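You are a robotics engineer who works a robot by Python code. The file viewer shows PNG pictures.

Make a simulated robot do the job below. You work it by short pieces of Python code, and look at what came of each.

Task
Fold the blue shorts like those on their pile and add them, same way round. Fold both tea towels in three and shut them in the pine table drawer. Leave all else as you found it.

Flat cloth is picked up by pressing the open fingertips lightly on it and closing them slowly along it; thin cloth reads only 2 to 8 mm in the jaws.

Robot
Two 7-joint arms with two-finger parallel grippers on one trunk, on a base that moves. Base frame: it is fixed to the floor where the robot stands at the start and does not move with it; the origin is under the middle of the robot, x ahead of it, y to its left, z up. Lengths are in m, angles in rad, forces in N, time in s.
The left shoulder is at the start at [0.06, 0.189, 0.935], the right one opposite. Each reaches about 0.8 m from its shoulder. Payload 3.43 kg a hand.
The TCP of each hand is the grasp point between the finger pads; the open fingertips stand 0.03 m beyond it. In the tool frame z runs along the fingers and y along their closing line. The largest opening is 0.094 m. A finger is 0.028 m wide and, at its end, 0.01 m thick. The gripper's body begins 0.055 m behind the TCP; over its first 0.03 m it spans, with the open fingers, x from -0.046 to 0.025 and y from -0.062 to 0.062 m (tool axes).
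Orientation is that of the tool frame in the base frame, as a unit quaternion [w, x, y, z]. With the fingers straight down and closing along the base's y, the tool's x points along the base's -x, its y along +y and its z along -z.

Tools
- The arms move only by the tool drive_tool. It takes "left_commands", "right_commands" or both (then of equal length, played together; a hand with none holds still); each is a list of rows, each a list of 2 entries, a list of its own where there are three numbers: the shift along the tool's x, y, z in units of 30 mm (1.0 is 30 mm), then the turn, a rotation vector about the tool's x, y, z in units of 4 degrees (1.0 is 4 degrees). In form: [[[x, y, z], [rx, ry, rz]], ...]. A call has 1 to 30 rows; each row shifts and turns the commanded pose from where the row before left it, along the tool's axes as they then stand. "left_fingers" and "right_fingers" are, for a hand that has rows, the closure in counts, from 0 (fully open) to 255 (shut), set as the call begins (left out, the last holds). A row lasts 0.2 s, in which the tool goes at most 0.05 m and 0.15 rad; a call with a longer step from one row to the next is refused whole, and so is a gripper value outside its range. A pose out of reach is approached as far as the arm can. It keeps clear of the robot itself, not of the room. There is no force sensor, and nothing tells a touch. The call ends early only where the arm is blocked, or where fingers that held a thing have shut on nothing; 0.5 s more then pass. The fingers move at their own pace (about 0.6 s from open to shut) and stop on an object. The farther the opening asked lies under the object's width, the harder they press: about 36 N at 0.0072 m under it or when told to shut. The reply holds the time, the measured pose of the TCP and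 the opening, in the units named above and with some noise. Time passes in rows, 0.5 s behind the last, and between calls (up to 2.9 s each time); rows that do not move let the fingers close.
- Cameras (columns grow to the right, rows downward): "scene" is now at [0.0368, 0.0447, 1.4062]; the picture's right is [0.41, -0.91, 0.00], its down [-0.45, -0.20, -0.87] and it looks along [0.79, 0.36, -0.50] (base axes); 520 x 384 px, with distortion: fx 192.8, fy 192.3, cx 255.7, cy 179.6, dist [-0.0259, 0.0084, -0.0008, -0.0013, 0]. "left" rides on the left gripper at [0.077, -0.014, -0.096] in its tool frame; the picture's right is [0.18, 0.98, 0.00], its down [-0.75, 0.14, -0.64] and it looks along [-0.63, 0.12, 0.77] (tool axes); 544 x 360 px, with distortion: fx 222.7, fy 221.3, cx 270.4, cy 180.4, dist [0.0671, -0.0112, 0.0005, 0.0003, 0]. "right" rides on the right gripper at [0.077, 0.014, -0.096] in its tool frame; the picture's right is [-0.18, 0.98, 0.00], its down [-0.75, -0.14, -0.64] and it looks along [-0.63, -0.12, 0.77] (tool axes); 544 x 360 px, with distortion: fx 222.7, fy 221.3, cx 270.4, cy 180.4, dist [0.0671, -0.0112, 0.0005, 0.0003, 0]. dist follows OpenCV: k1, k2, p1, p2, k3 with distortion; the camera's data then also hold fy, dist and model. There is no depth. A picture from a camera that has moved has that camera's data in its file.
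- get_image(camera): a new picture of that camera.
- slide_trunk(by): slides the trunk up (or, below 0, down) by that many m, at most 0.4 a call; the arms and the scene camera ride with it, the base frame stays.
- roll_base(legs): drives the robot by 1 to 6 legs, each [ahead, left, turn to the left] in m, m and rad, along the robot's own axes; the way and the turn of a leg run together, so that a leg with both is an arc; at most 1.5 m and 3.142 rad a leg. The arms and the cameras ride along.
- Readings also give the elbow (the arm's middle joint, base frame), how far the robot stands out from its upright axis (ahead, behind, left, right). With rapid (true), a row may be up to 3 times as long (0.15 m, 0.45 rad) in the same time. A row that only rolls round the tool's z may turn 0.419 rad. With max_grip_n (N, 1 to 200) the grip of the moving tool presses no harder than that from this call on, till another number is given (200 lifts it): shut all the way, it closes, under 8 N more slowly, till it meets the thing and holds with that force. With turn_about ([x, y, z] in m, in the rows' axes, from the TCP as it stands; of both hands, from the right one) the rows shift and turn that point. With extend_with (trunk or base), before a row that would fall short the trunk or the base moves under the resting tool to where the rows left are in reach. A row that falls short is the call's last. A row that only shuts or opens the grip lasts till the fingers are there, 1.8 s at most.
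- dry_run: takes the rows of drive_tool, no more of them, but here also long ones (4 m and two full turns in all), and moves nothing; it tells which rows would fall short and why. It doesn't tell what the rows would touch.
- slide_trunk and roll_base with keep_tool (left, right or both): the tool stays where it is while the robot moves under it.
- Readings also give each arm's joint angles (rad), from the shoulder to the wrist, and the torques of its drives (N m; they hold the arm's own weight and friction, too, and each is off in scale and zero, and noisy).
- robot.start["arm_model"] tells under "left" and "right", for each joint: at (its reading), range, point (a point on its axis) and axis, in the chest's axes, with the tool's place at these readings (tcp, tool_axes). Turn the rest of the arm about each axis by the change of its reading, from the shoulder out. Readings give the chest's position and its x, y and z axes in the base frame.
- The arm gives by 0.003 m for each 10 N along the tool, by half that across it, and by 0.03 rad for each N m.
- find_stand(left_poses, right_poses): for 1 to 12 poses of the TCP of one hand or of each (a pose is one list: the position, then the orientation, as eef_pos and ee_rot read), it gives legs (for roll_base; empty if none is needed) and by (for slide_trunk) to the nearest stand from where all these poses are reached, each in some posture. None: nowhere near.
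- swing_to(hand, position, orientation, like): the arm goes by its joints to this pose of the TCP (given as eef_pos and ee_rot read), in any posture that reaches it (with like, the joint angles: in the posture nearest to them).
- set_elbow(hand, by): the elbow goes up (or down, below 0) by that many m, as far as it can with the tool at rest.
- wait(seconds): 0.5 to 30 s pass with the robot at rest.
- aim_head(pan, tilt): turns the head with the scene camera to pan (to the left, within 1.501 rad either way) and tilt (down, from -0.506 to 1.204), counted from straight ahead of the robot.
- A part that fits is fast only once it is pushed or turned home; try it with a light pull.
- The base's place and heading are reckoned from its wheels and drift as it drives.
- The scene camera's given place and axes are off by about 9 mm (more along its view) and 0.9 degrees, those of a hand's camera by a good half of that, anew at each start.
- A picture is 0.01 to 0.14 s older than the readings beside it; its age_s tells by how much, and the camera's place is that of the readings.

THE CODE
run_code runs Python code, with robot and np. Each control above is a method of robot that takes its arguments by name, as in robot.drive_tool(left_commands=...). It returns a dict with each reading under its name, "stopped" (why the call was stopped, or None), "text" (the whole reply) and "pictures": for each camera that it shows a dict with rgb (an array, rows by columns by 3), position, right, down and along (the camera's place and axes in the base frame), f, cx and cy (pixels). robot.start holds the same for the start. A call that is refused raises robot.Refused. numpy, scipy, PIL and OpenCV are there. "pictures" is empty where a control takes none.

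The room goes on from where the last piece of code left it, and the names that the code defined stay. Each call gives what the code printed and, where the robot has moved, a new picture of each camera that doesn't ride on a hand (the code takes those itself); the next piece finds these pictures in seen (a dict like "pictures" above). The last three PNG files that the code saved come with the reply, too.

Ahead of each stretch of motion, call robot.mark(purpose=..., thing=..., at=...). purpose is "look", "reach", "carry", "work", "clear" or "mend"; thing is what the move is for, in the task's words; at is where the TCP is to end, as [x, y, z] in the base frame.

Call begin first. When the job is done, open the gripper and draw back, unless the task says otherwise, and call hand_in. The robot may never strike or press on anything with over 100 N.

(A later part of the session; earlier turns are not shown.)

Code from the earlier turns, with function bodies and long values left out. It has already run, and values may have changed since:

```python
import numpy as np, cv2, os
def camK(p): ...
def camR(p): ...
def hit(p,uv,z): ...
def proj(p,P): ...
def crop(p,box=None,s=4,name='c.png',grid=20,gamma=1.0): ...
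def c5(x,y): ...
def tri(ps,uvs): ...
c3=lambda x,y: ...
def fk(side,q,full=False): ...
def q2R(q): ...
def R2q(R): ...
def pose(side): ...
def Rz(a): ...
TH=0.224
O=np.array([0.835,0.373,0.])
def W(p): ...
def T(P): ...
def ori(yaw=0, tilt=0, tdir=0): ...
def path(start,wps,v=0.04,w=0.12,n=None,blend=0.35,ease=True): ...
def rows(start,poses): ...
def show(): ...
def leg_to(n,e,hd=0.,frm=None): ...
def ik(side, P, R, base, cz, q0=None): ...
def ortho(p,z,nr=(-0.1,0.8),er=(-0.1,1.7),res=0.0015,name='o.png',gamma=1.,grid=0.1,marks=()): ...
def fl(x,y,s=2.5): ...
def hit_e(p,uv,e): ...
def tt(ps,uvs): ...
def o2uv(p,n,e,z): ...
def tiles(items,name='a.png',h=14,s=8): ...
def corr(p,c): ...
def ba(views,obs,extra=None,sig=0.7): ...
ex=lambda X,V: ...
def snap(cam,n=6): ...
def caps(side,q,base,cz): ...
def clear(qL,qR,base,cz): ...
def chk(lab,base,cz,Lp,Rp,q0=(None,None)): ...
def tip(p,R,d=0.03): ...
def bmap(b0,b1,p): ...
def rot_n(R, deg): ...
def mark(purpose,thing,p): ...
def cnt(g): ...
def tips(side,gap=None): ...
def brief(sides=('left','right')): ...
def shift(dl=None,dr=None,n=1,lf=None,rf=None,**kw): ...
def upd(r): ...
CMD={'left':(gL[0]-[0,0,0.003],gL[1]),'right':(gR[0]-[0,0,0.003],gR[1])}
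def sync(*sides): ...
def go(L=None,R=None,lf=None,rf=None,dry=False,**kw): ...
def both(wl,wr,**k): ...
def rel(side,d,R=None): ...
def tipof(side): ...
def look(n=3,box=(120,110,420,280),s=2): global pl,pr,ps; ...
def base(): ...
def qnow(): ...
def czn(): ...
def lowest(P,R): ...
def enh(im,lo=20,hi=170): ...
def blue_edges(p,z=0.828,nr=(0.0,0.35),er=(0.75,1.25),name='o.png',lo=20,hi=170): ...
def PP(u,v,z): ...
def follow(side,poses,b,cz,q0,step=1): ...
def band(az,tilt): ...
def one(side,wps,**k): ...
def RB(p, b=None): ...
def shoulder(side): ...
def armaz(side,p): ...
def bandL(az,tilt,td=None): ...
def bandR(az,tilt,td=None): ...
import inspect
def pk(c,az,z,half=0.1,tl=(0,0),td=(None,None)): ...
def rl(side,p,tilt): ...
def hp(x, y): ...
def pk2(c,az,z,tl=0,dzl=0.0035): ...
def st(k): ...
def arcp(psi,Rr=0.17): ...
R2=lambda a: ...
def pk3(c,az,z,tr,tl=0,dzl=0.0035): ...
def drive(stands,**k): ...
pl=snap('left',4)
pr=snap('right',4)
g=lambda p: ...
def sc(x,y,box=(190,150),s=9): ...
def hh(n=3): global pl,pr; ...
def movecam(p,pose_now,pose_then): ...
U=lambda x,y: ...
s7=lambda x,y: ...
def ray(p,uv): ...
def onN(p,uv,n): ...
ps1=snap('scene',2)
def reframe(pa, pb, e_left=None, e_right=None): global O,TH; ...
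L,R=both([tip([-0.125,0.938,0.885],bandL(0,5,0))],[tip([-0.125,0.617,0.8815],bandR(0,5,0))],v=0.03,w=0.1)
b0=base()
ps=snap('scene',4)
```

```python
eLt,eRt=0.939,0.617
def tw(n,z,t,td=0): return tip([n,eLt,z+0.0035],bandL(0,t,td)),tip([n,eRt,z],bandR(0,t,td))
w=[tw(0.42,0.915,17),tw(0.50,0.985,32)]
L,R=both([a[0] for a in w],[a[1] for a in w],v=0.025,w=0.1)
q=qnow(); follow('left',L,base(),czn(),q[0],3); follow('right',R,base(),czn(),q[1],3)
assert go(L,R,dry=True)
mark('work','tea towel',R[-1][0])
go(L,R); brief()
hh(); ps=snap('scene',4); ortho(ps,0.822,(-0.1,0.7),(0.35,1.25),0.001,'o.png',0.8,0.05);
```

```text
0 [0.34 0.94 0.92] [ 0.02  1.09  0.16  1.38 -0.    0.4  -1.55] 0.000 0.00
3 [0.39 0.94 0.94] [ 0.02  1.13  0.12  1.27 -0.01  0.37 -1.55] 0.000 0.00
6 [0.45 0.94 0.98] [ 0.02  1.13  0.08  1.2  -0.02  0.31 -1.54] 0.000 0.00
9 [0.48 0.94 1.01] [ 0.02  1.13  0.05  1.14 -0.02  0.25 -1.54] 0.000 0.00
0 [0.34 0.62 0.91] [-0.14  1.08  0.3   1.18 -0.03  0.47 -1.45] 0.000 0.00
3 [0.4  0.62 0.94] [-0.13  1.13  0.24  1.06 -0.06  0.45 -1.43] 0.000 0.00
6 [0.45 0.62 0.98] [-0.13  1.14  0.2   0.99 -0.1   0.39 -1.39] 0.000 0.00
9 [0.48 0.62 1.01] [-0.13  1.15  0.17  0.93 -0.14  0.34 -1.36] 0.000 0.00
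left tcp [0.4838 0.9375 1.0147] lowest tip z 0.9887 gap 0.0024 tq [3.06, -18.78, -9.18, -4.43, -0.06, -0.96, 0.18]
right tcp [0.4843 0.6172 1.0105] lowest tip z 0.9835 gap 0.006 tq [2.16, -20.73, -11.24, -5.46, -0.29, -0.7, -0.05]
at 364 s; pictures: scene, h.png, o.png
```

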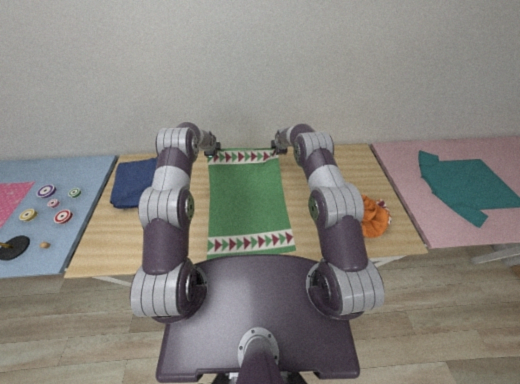

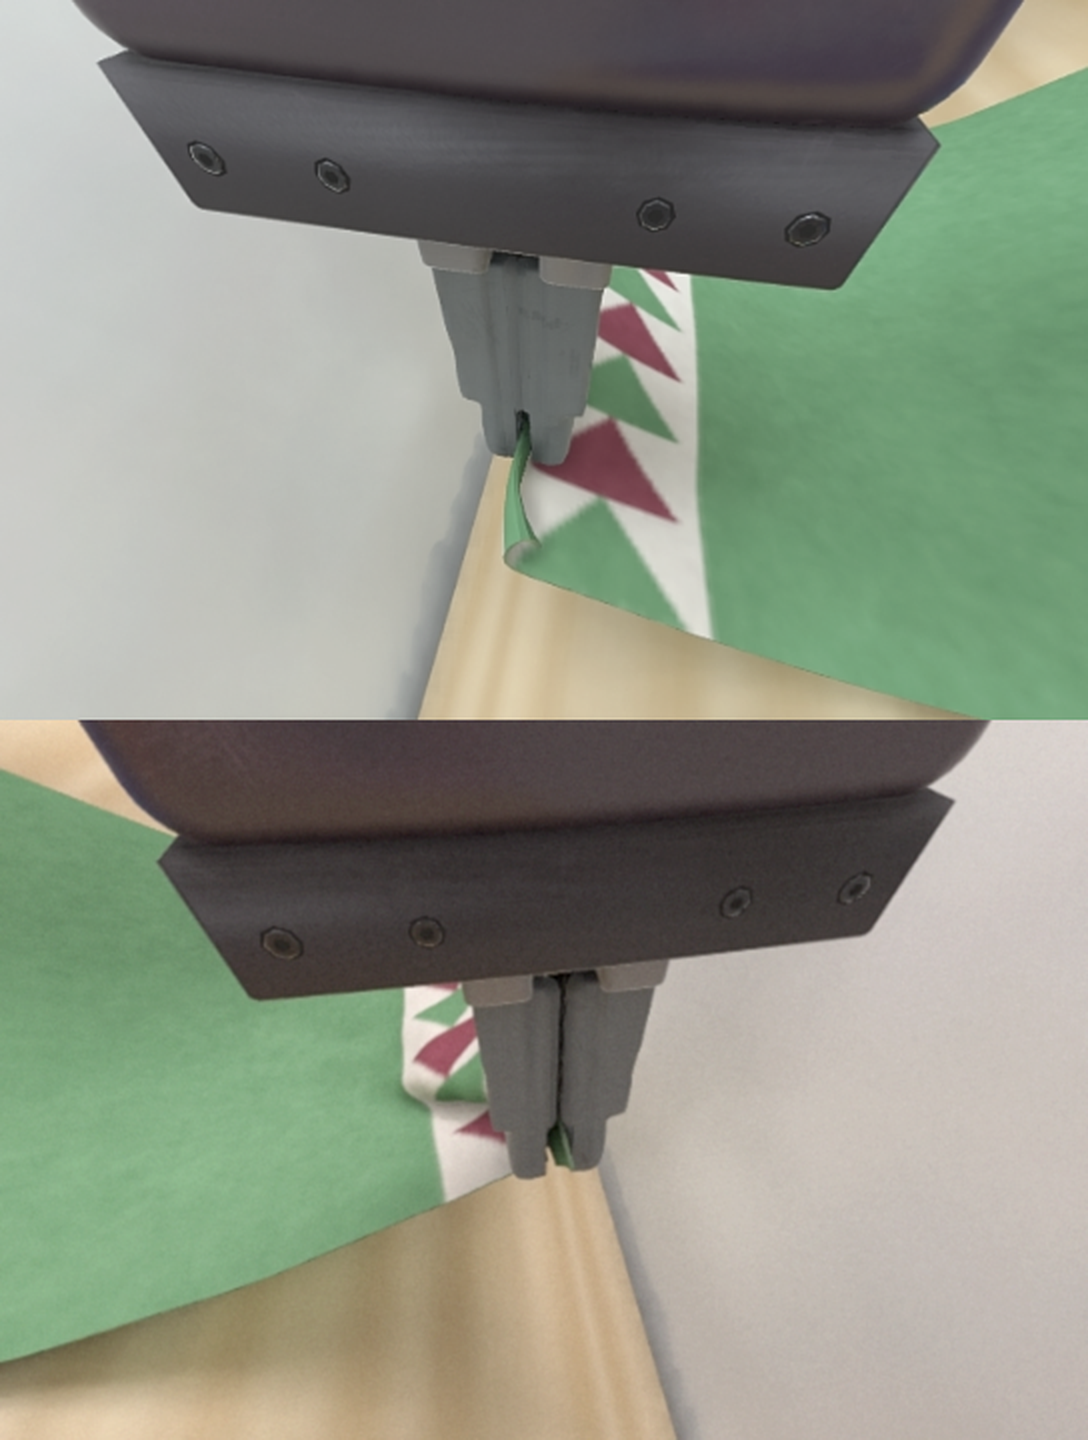

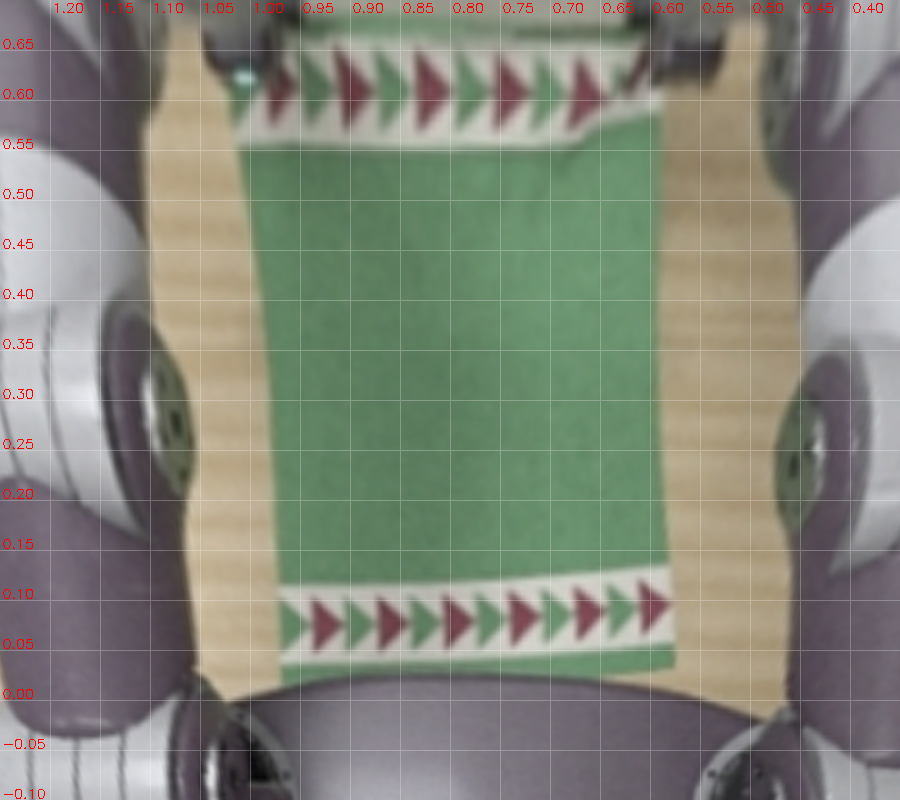

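```python
def tw2(pL,pR,t,az=2.8):
    return tip(pL,bandL(az,t,armaz('left',pL))),tip(pR,bandR(az,t,armaz('right',pR)))
def fold_wps(cL,cR,rL,rR,eL,eR,prof,sgn=-1):
    # prof: (fraction of r past the crease, height, tilt)
    return [tw2([cL+sgn*f*rL,eL,0.8255+h],[cR+sgn*f*rR,eR,0.822+h],t) for f,h,t in prof]
w=fold_wps(0.405,0.426,0.162,0.150,0.935,0.612,[(-0.1,0.15,33),(0.35,0.105,38),(0.72,0.055,43),(1.0,0.018,45)])
L,R=both([a[0] for a in w],[a[1] for a in w],v=0.024,w=0.1)
q=qnow(); oL=follow('left',L,base(),czn(),q[0],3); oR=follow('right',R,base(),czn(),q[1],3)
print(lowest(*L[-1]),lowest(*R[-1]))
assert go(L,R,dry=True)
mark('work','tea towel',R[-1][0])
go(L,R); brief()
hh(); ps=snap('scene',4); ortho(ps,0.824,(-0.1,0.7),(0.35,1.25),0.001,'o.png',0.8,0.05);
```

```text
0 [0.47 0.94 1.01] [ 0.02  1.09  0.09  1.2  -0.02  0.21 -1.53] 0.000 0.00
3 [0.41 0.94 1.  ] [ 0.02  0.9   0.23  1.49 -0.02 -0.05 -1.49] 0.000 0.00
6 [0.35 0.94 0.97] [ 0.02  0.83  0.38  1.69 -0.   -0.39 -1.5 ] 0.000 0.00
9 [0.3  0.94 0.93] [ 0.01  0.86  0.52  1.78 -0.   -0.73 -1.5 ] 0.000 0.00
12 [0.24 0.94 0.88] [ 0.01  0.96  0.66  1.78 -0.   -1.03 -1.49] 0.000 0.00
0 [0.48 0.62 1.01] [-0.12  1.1   0.21  0.98 -0.14  0.3  -1.37] 0.000 0.00
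3 [0.42 0.61 0.99] [-0.11  0.91  0.35  1.27 -0.03  0.03 -1.51] 0.000 0.00
6 [0.37 0.61 0.96] [-0.12  0.84  0.5   1.45  0.   -0.28 -1.54] 0.000 0.00
9 [0.32 0.61 0.92] [-0.12  0.85  0.63  1.53 -0.   -0.58 -1.53] 0.000 0.00
12 [0.27 0.61 0.88] [-0.13  0.92  0.75  1.54 -0.   -0.84 -1.53] 0.000 0.00
0.8585256141412898 0.8554330363850576
left tcp [0.2221 0.9345 0.8656] lowest tip z 0.8428 gap 0.0024 tq [1.96, -11.14, -3.31, -0.23, 0.92, -1.01, 0.23]
right tcp [0.2541 0.6117 0.862 ] lowest tip z 0.8382 gap 0.006 tq [1.45, -14.38, -6.01, -0.92, 0.58, -1.03, -0.08]
at 368 s; pictures: scene, h.png, o.png
```

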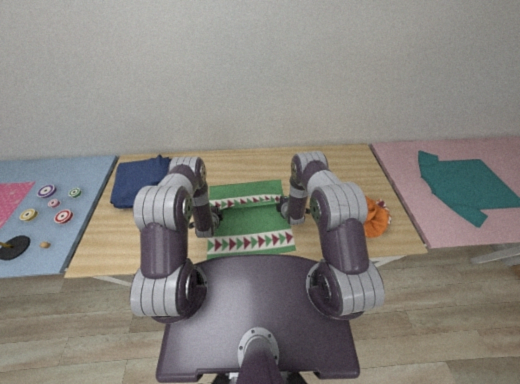

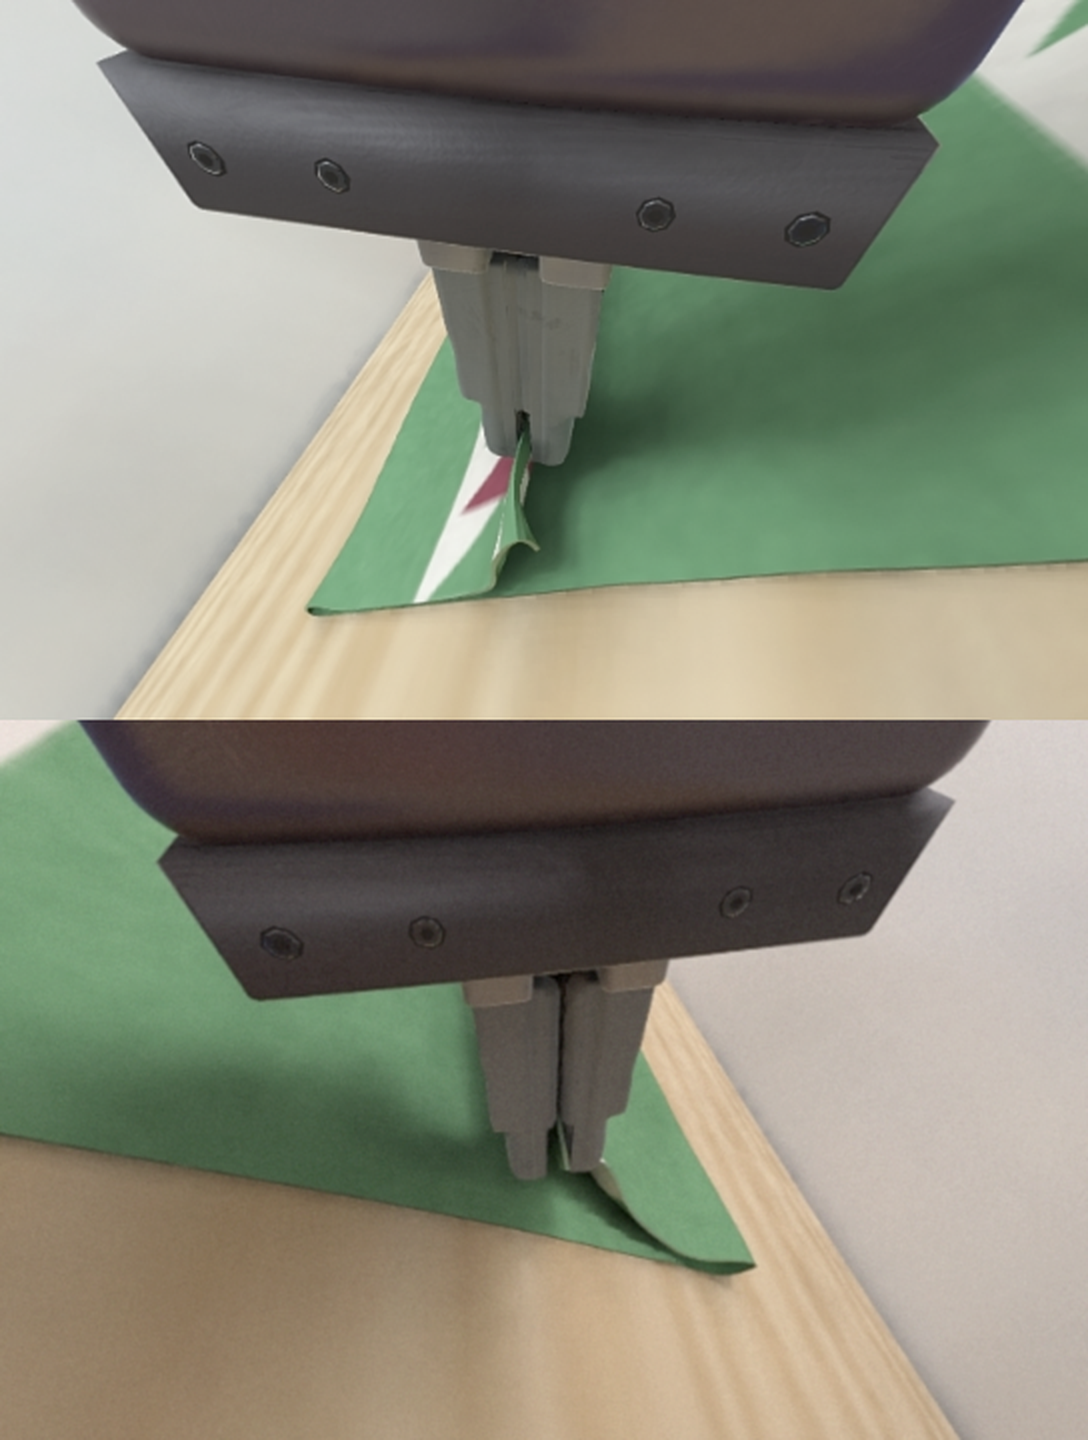

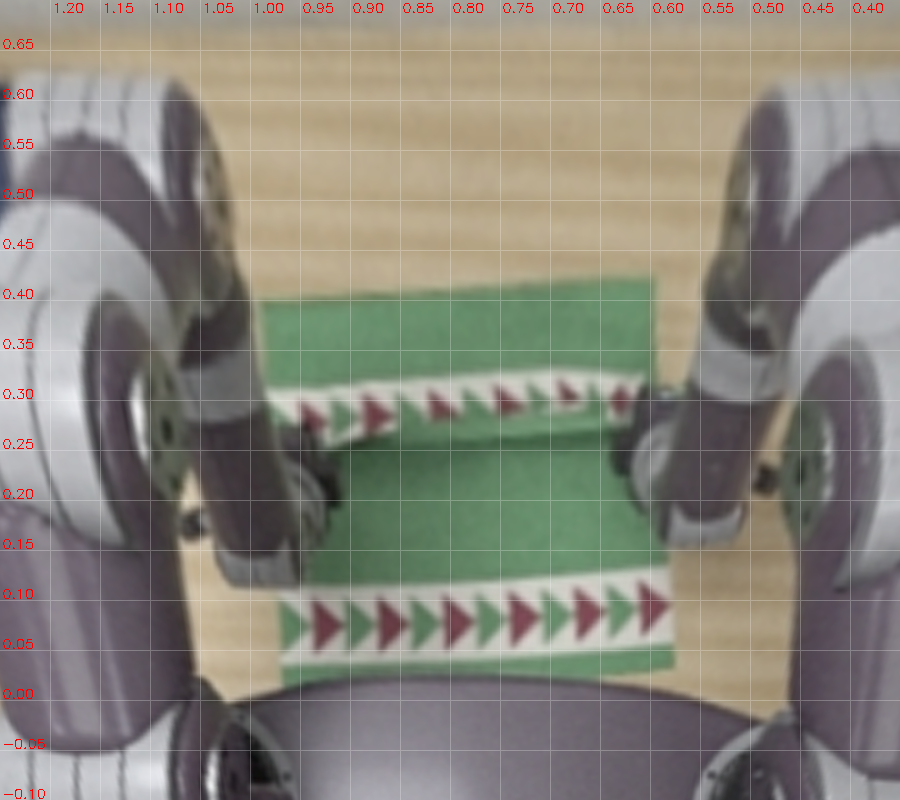

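```python
w=tw2([0.241,0.939,0.846],[0.270,0.601,0.8425],52)
L,R=both([w[0]],[w[1]],n=4)
print(lowest(*L[-1]),lowest(*R[-1]))
go(L,R); brief()
hh(); ps=snap('scene',6); crop(ps,(190,165,320,265),10,'a.png',gamma=0.9)
```

```text
0.8482581457268339 0.8454748573277892
left off aim by [ 0.0008 -0.0032  0.0012]
right off aim by [ 0.0001  0.003  -0.0002]
left tcp [0.2182 0.9362 0.8657] lowest tip z 0.8454 gap 0.0024 tq [5.18, -10.79, -2.26, 0.28, 2.86, -1.1, 0.19]
right tcp [0.2465 0.6022 0.8608] lowest tip z 0.8396 gap 0.006 tq [5.12, -13.68, -5.16, -0.69, 2.32, -1.11, -0.1]
at 369 s; pictures: scene, h.png, a.png
```

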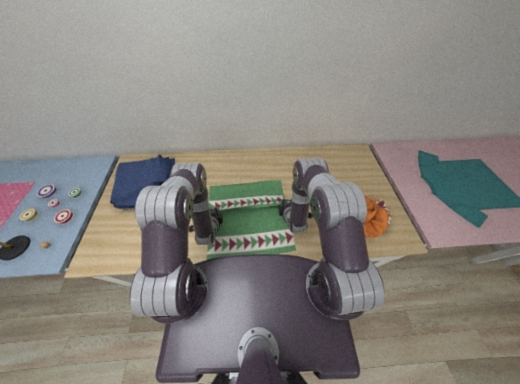

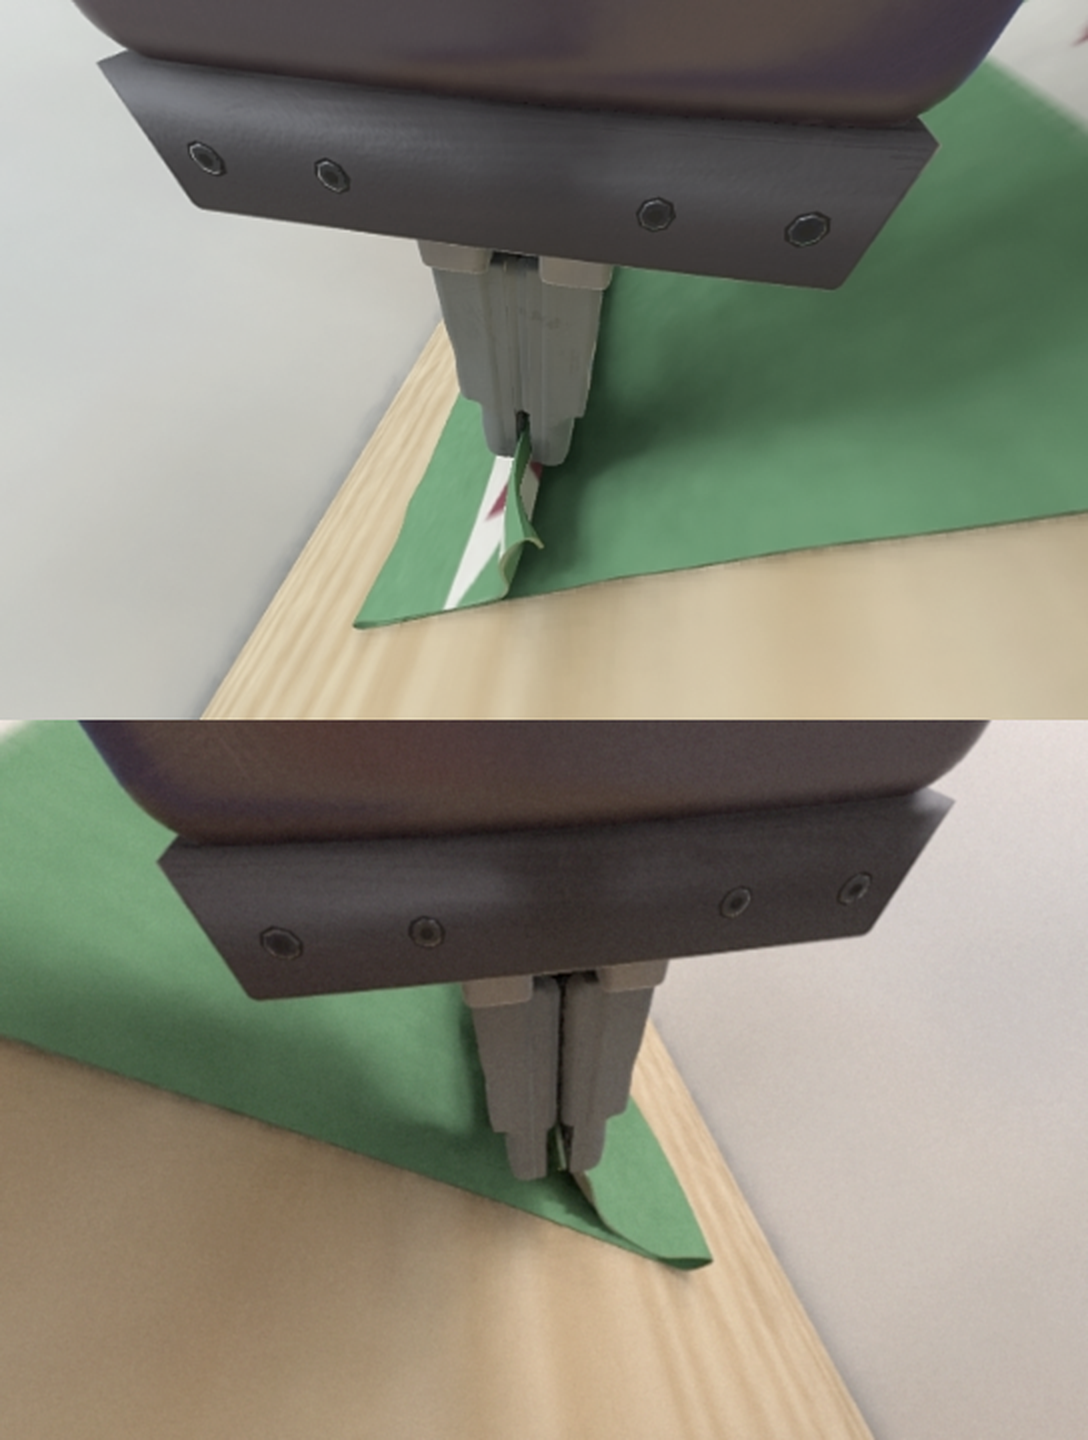

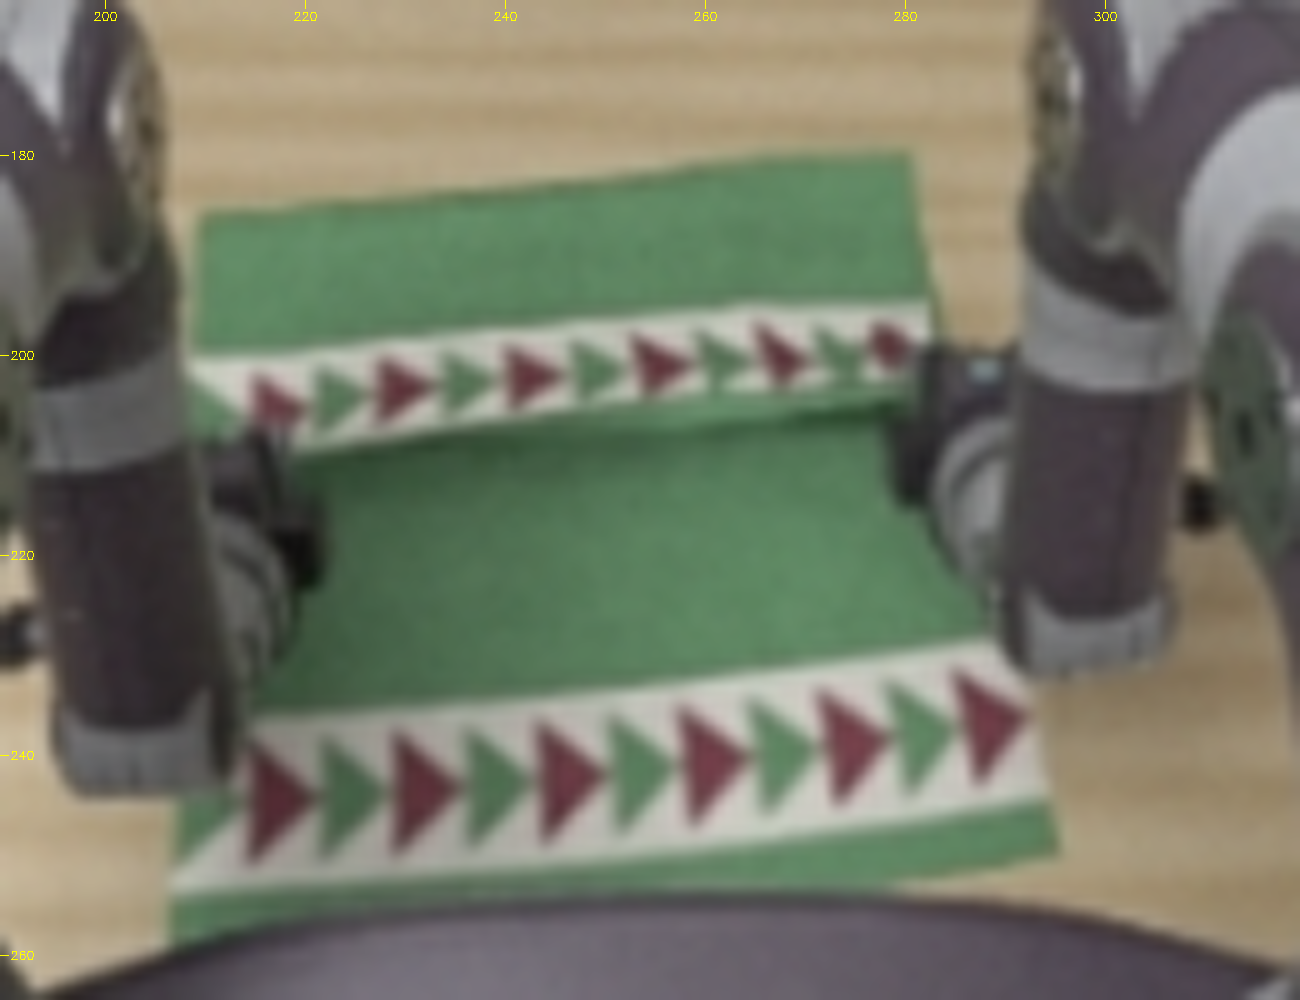

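```python
q=qnow(); b0=base()
for bn in (b0[0],-0.25,-0.28):
    bs=(bn,b0[1],b0[2]); print(bn)
    q1=chk(' hover',bs,czn(),*tw2([0.03,0.945,0.89],[0.05,0.60,0.89],0),q)
    q1=chk(' grip',bs,czn(),*tw2([0.03,0.945,0.823],[0.05,0.60,0.82],0),q1)
    q1=chk(' top',bs,czn(),*tw2([0.20,0.955,0.97],[0.22,0.61,0.97],0),q1)
    q1=chk(' end',bs,czn(),*tw2([0.385,0.96,0.835],[0.405,0.615,0.832],0),q1)
```

```text
-0.2141803569435026
 hover L err 0.000 0.00 [ 0.03  0.65  0.67  2.25 -0.   -0.43 -1.51] R err 0.000 0.00 [-0.18  0.66  0.6   2.17  0.   -0.29 -1.48] clear (0.218, 0.066)
 grip L err 0.000 0.00 [ 0.03  0.89  0.73  2.03 -0.   -0.51 -1.51] R err 0.000 0.00 [-0.18  0.91  0.65  1.97  0.   -0.38 -1.48] clear (0.215, 0.067)
 top L err 0.000 0.00 [ 0.06  0.59  0.34  1.91  0.    0.3  -1.55] R err 0.000 0.00 [-0.14  0.66  0.3   1.78 -0.    0.4  -1.51] clear (0.237, 0.208)
 end L err 0.000 0.00 [ 0.06  1.51 -0.01  0.86  0.    0.78 -1.55] R err 0.006 0.02 [-0.12  1.77 -0.21  0.61 -0.    0.96 -1.54] clear (0.243, 0.276)
-0.25
 hover L err 0.000 0.00 [ 0.03  0.64  0.63  2.15 -0.   -0.28 -1.51] R err 0.000 0.00 [-0.16  0.67  0.57  2.07  0.01 -0.16 -1.5 ] clear (0.224, 0.094)
 grip L err 0.000 0.00 [ 0.03  0.88  0.68  1.96 -0.   -0.38 -1.51] R err 0.000 0.00 [-0.16  0.91  0.61  1.88  0.   -0.26 -1.5 ] clear (0.22, 0.103)
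 top L err 0.000 0.00 [ 0.06  0.65  0.32  1.77  0.    0.4  -1.55] R err 0.000 0.00 [-0.14  0.74  0.26  1.64 -0.    0.5  -1.52] clear (0.238, 0.244)
 end L err 0.006 0.02 [ 0.06  1.76 -0.21  0.62  0.    0.96 -1.55] R err 0.027 0.07 [-0.11  1.8  -0.21  0.53 -0.    0.96 -1.54] clear (0.241, 0.275)
-0.28
 hover L err 0.000 0.00 [ 0.03  0.65  0.61  2.07 -0.01 -0.18 -1.51] R err 0.000 0.00 [-0.15  0.69  0.54  1.98  0.02 -0.06 -1.52] clear (0.227, 0.119)
 grip L err 0.000 0.00 [ 0.03  0.88  0.65  1.88 -0.   -0.27 -1.51] R err 0.000 0.00 [-0.15  0.92  0.57  1.8   0.01 -0.15 -1.51] clear (0.224, 0.133)
 top L err 0.000 0.00 [ 0.06  0.72  0.3   1.64  0.    0.49 -1.55] R err 0.000 0.00 [-0.13  0.82  0.23  1.5  -0.    0.59 -1.53] clear (0.238, 0.274)
 end L err 0.023 0.07 [ 0.06  1.79 -0.22  0.55  0.    0.96 -1.55] R err 0.046 0.12 [-0.11  1.82 -0.21  0.46 -0.    0.96 -1.55] clear (0.242, 0.275)
at 369 s; pictures: none, as the robot has not moved
```

```python
w0=tw2([0.237,0.936,0.845],[0.263,0.604,0.8415],50)
w=[tw2([0.205,0.936,0.852],[0.228,0.604,0.848],42),tw2([0.13,0.94,0.885],[0.15,0.602,0.882],20),tw2([0.045,0.945,0.885],[0.065,0.60,0.882],0)]
L,R=both([a[0] for a in [w0]+w],[a[1] for a in [w0]+w],v=0.028,w=0.1)
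assert go(L,R,dry=True)
mark('clear','tea towel',w[0][1][0])
go([w0[0]]*2,[w0[1]]*2,lf=cnt(0.024),rf=cnt(0.024))
L,R=both([a[0] for a in w],[a[1] for a in w],v=0.028,w=0.1)
mark('reach','tea towel',R[-1][0])
go(L,R); brief()
hh(); ps=snap('scene',6); ortho(ps,0.824,(-0.1,0.5),(0.45,1.15),0.0008,'o.png',0.9,0.05);
```

```text
left tcp [0.0438 0.945  0.9147] lowest tip z 0.8846 gap 0.0236 tq [0.82, -9.34, -2.99, 1.09, 0.02, -0.12, 0.26]
right tcp [0.064  0.5997 0.9114] lowest tip z 0.8814 gap 0.024 tq [-0.04, -11.39, -5.24, 0.39, -0.02, -0.1, -0.01]
at 372 s; pictures: scene, h.png, o.png
```

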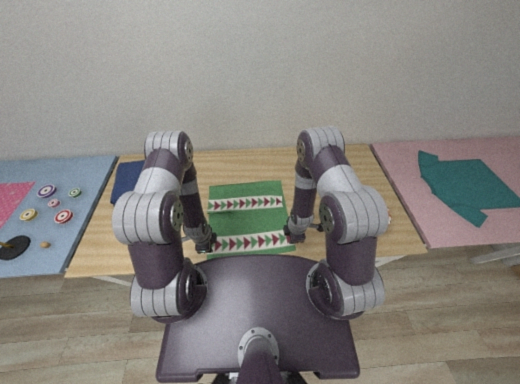

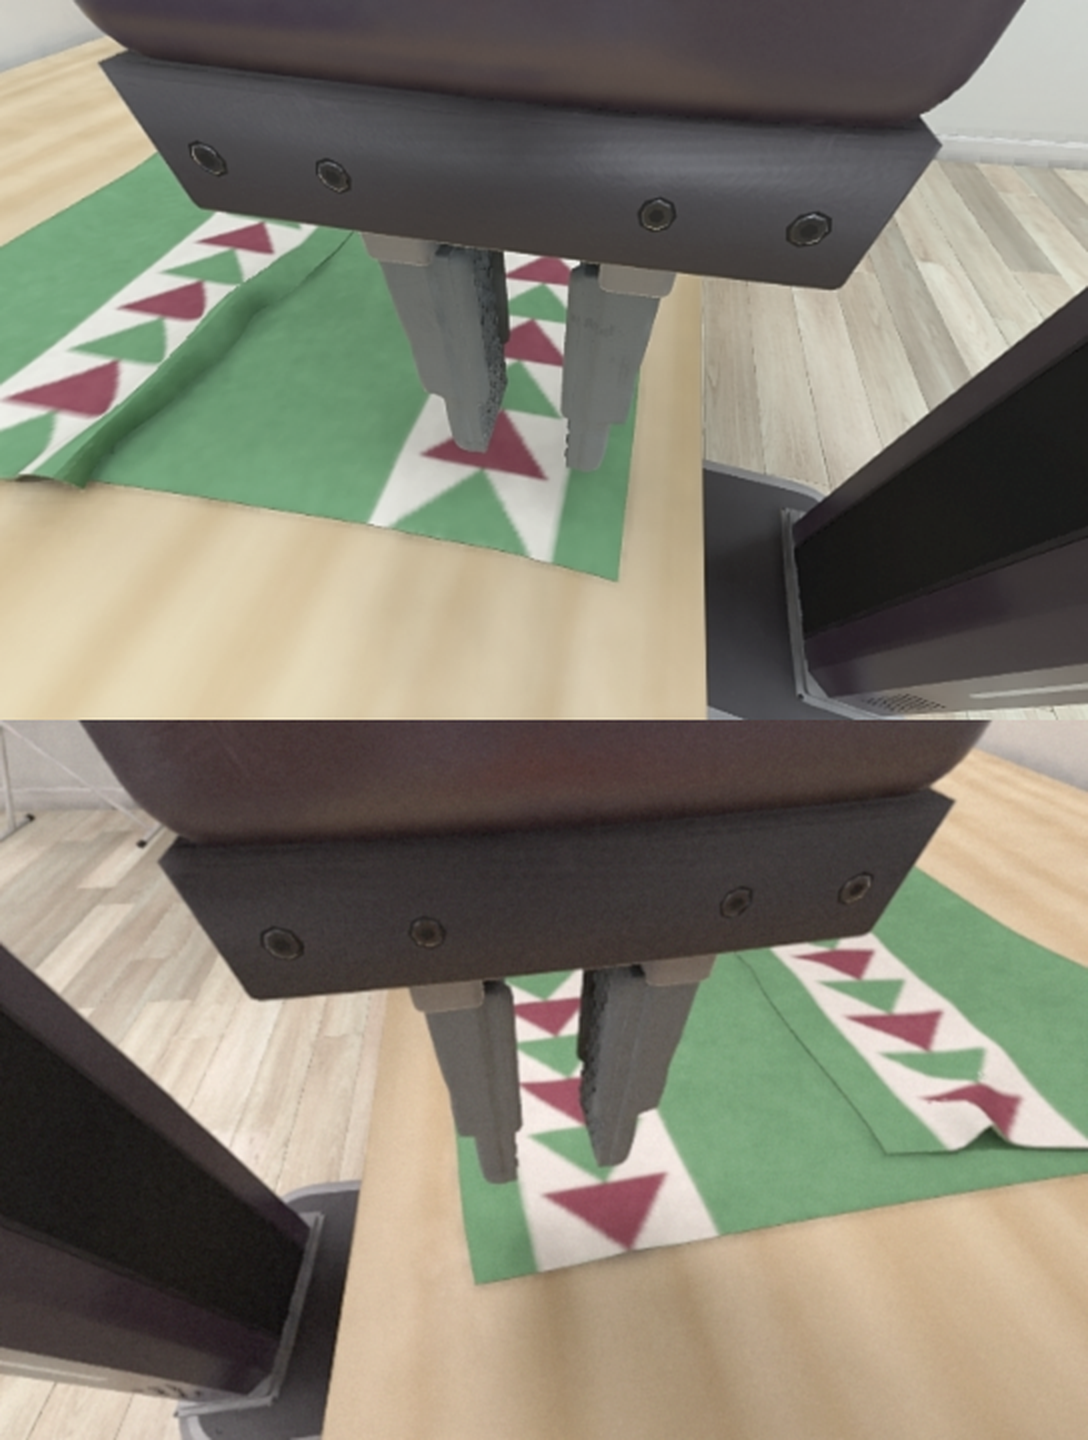

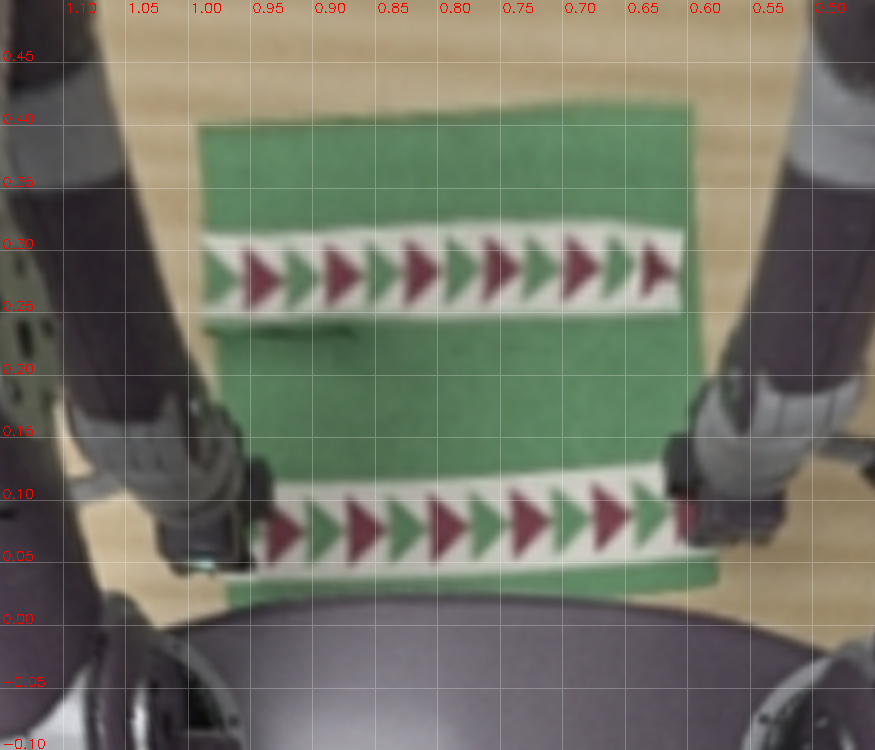

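```python
cLn=T(hit(pl,U(618,580),0.826)[0]); cRn=T(hit(pr,U(476,1283),0.822)[0])
print(cLn.round(4),cRn.round(4),T(hit(pl,U(372,523),0.826)[0]).round(3),T(hit(pr,U(718,1233),0.822)[0]).round(3),T(hit(pl,U(633,420),0.826)[0]).round(3),T(hit(pr,U(460,1140),0.822)[0]).round(3))
def hemgrip(cL,cR,az,gap=0.036,inset=0.019,out=0.005):
    a=np.radians(az); u=np.array([np.cos(a),np.sin(a)]); l=np.array([-np.sin(a),np.cos(a)])
    return cL[:2]+u*(gap/2-out)-l*inset, cR[:2]+u*(gap/2-out)+l*inset
gL,gR=hemgrip(cLn,cRn,2.6); print(gL,gR)
RLg=bandL(2,3,2); RRg=bandR(4,3,4)
L,R=both([tip(np.r_[gL,0.855],RLg),tip(np.r_[gL,0.836],RLg)],[tip(np.r_[gR,0.852],RRg),tip(np.r_[gR,0.832],RRg)],v=0.018)
for d in (0.005,0.0085,0.0115,0.0135):
    L.append(tip(np.r_[gL,0.836-d],RLg)); R.append(tip(np.r_[gR,0.832-d],RRg))
assert go(L,R,dry=True)
mark('reach','tea towel',R[-1][0])
go(L,R,lf=cnt(0.036),rf=cnt(0.036)); brief(); hh()
```

```text
[0.0068 0.9655 0.826 ] [0.0351 0.5771 0.822 ] [0.106 0.967 0.826] [0.136 0.585 0.822] [0.008 0.893 0.826] [0.029 0.643 0.822]
[0.0207 0.9472] [0.0472 0.5967]
right off aim by [-0.0009 -0.0005  0.0028]
left tcp [0.0182 0.9474 0.8534] lowest tip z 0.8225 gap 0.0364 tq [0.75, -8.79, -1.9, 1.63, 0.12, -0.24, 0.21]
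right tcp [0.0448 0.596  0.8513] lowest tip z 0.8205 gap 0.0358 tq [-0.04, -10.16, -3.86, 0.42, -0.05, -0.26, -0.02]
at 374 s; pictures: scene, h.png
```

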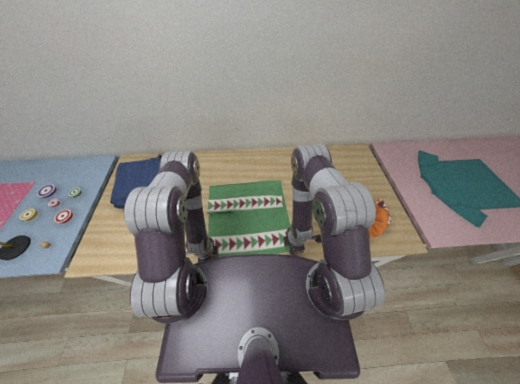

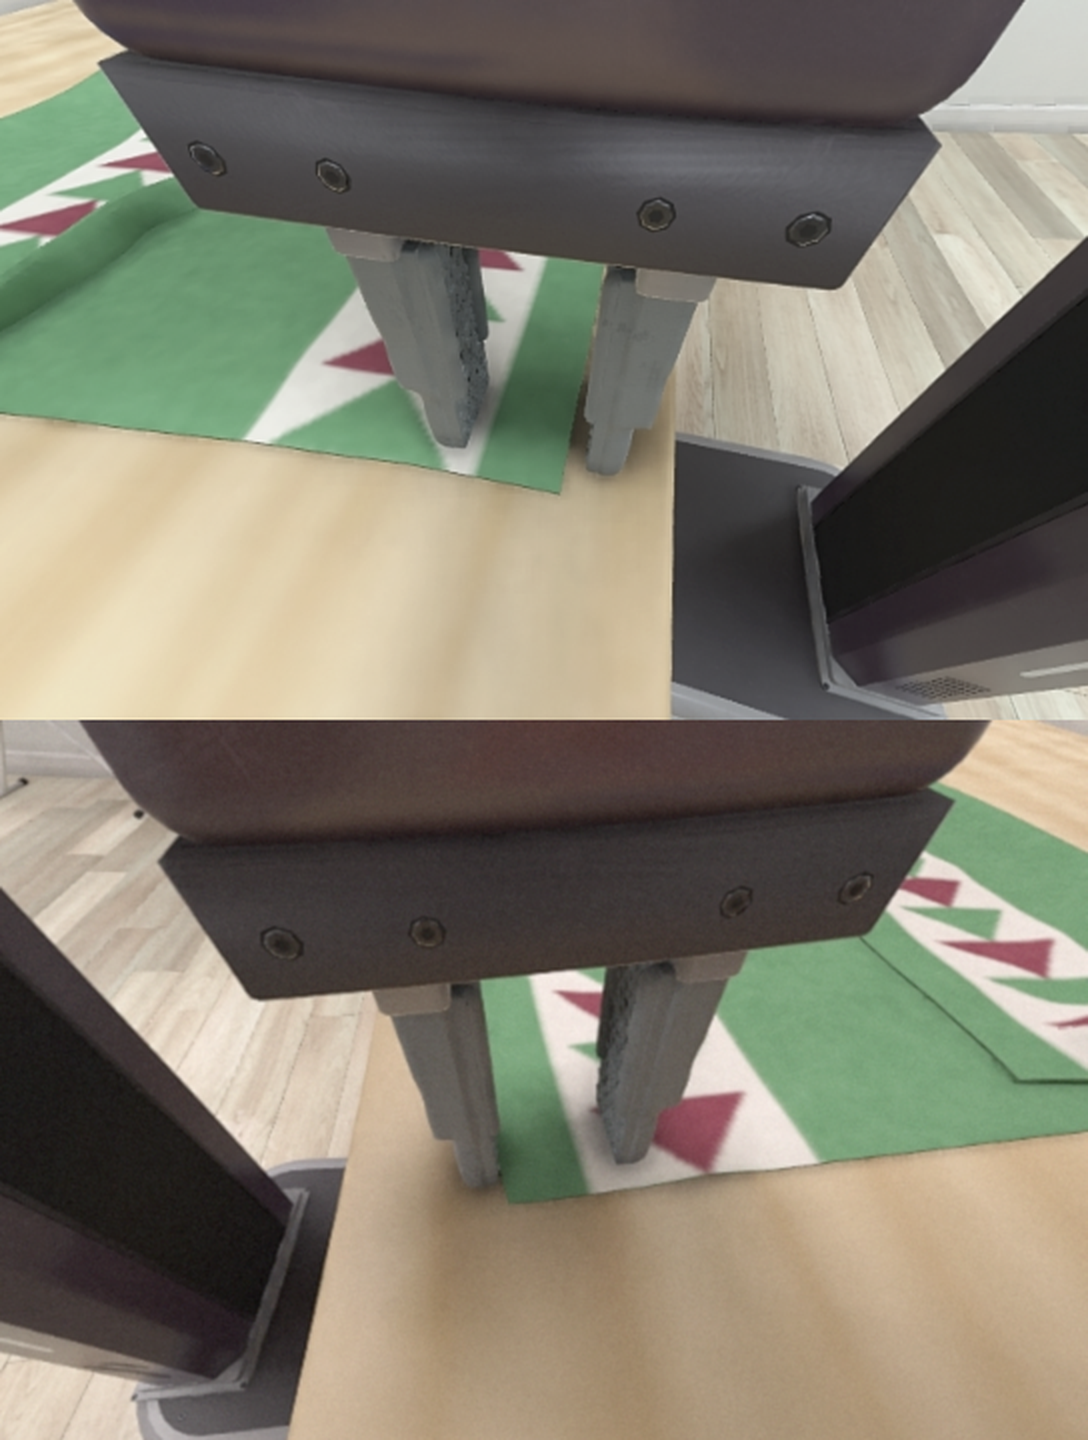

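```python
L=[tip(np.r_[gL+[0.002,0],0.8195],RLg)]*4; R=[tip(np.r_[gR+[0.001,0],0.8175],RRg)]*4
go(L,R,lf=255,rf=255,max_grip_n=7.8); brief()
go([CMD['left']]*2,[CMD['right']]*2,lf=255,rf=255,max_grip_n=32); brief(); hh()
ps=snap('scene',6); ortho(ps,0.824,(-0.1,0.5),(0.45,1.15),0.0008,'o.png',0.9,0.05);
```

```text
STOPPED: stopped in row 3 (right hand): the arm was blocked; the commanded pose is now the measured one
>> stopped in row 3 (right hand): the arm was blocked; the commanded pose is now the measured one
left tcp [0.0183 0.9477 0.8532] lowest tip z 0.8227 gap 0.023 tq [1.37, -8.75, -1.81, 1.48, -0.01, -0.2, 0.19]
right tcp [0.0456 0.5965 0.8513] lowest tip z 0.8209 gap 0.0212 tq [-0.42, -11.39, -4.29, 0.66, 0.02, -0.17, -0.04]
left tcp [0.018  0.9475 0.8535] lowest tip z 0.8235 gap 0.0018 tq [1.21, -8.84, -1.33, 1.62, 0.09, -0.19, 0.23]
right tcp [0.046  0.5964 0.8513] lowest tip z 0.8213 gap 0.0 tq [-0.27, -11.73, -3.87, 1.28, 0.16, -0.23, -0.04]
at 376 s; pictures: scene, h.png, o.png
```

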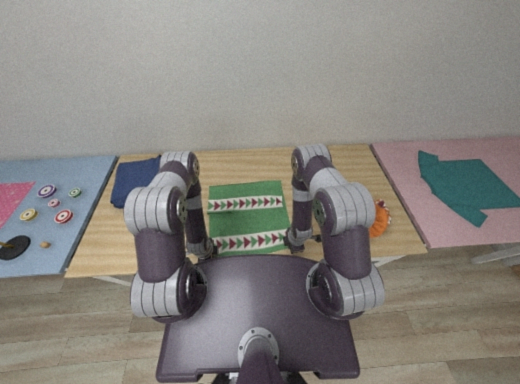

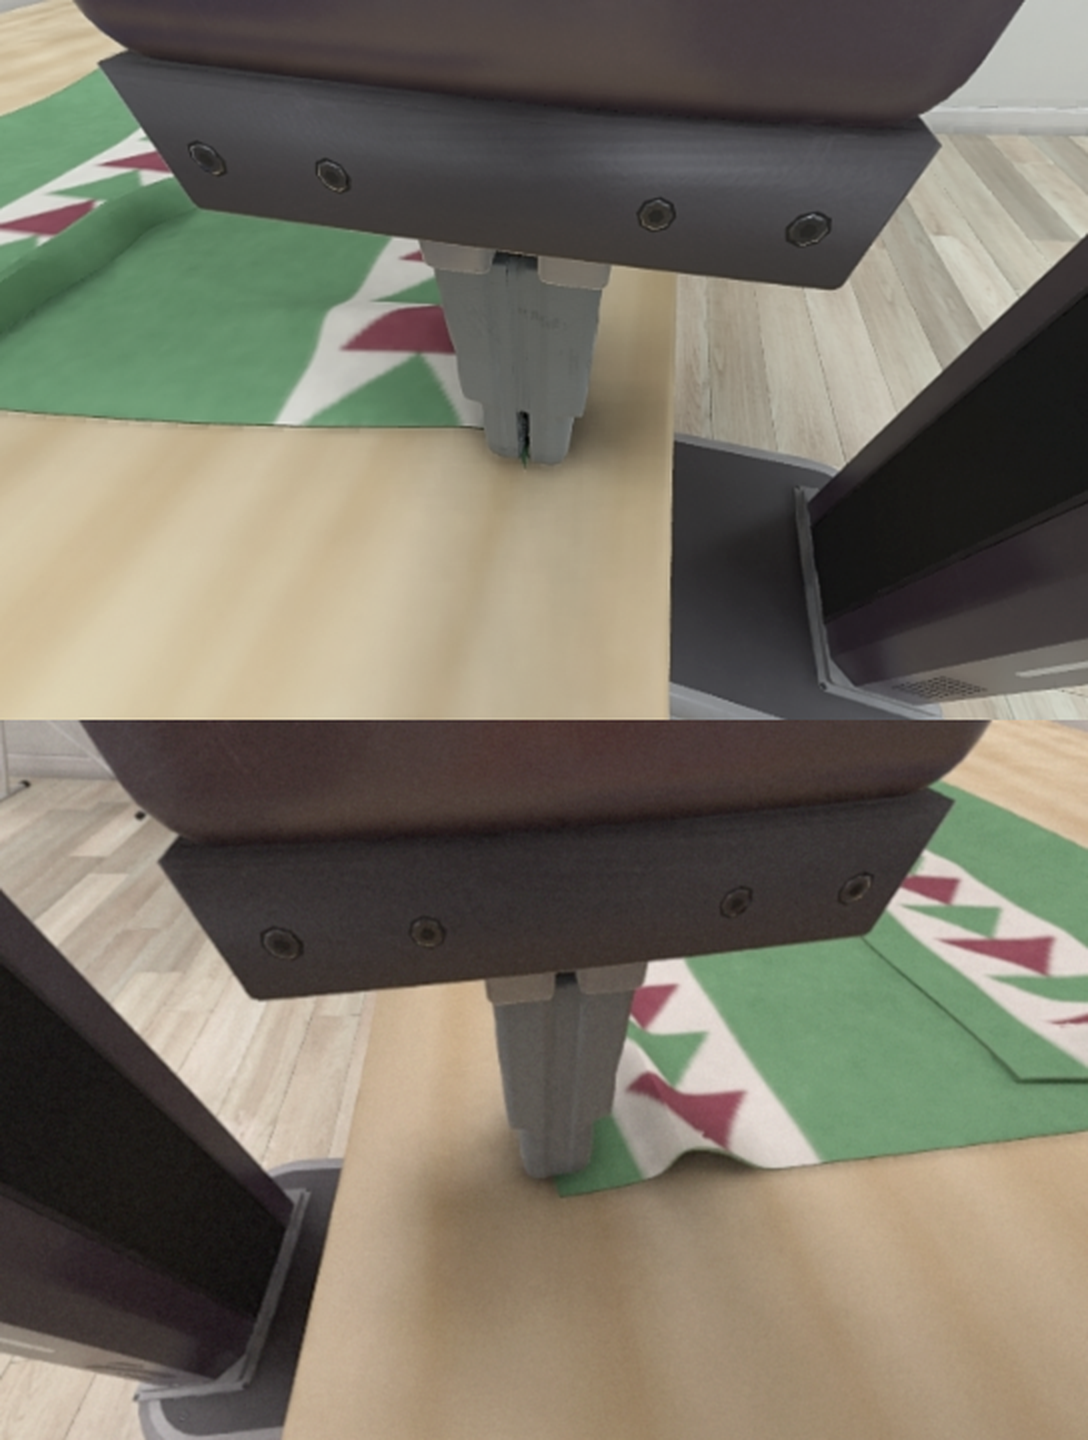

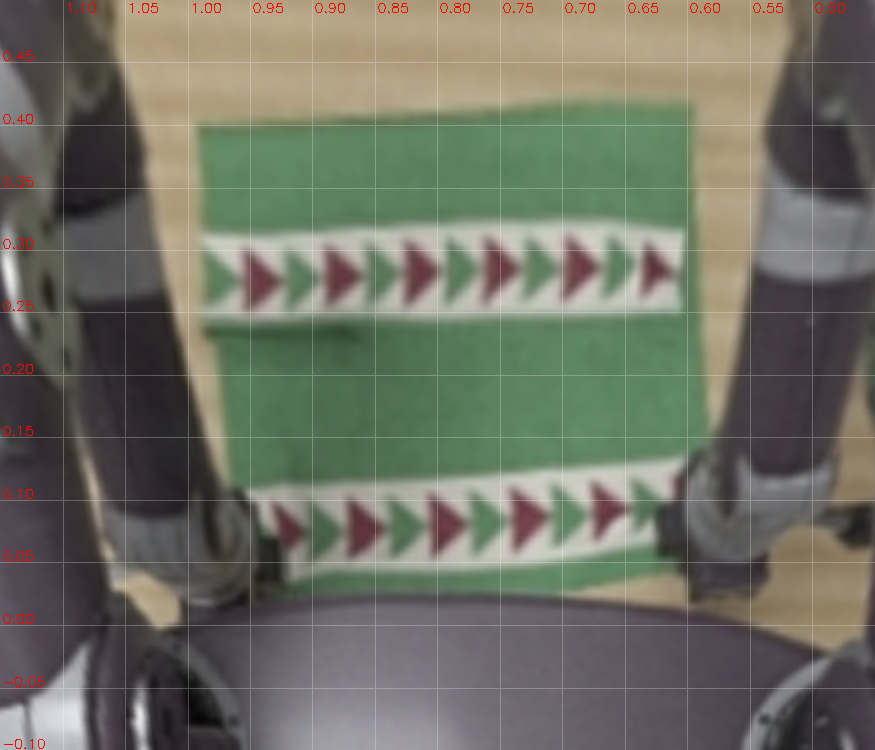

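```python
gR=np.array([0.064,0.598]); RRg=bandR(4,1,184)
mark('mend','tea towel',tip(np.r_[gR,0.82],RRg)[0])
p0_=tipof('right')
R=[tip([p0_[0],p0_[1],0.828],CMD['right'][1]),tip([0.052,0.597,0.838],bandR(4,1.5,4))]
go(None,R)
R=[tip(np.r_[gR,0.838],RRg),tip(np.r_[gR,0.834],RRg)]+[tip(np.r_[gR,z],RRg) for z in (0.828,0.824,0.821,0.819)]
go(None,R,rf=cnt(0.04)); brief(); hh()
```

```text
left tcp [0.0179 0.9476 0.8536] lowest tip z 0.8236 gap 0.0018 tq [0.94, -8.19, -1.1, 1.82, 0.12, -0.11, 0.32]
right tcp [0.0652 0.5976 0.8511] lowest tip z 0.8210 gap 0.0398 tq [-0.63, -10.67, -4.01, 0.11, 0.09, -0.12, -0.13]
at 379 s; pictures: scene, h.png
```

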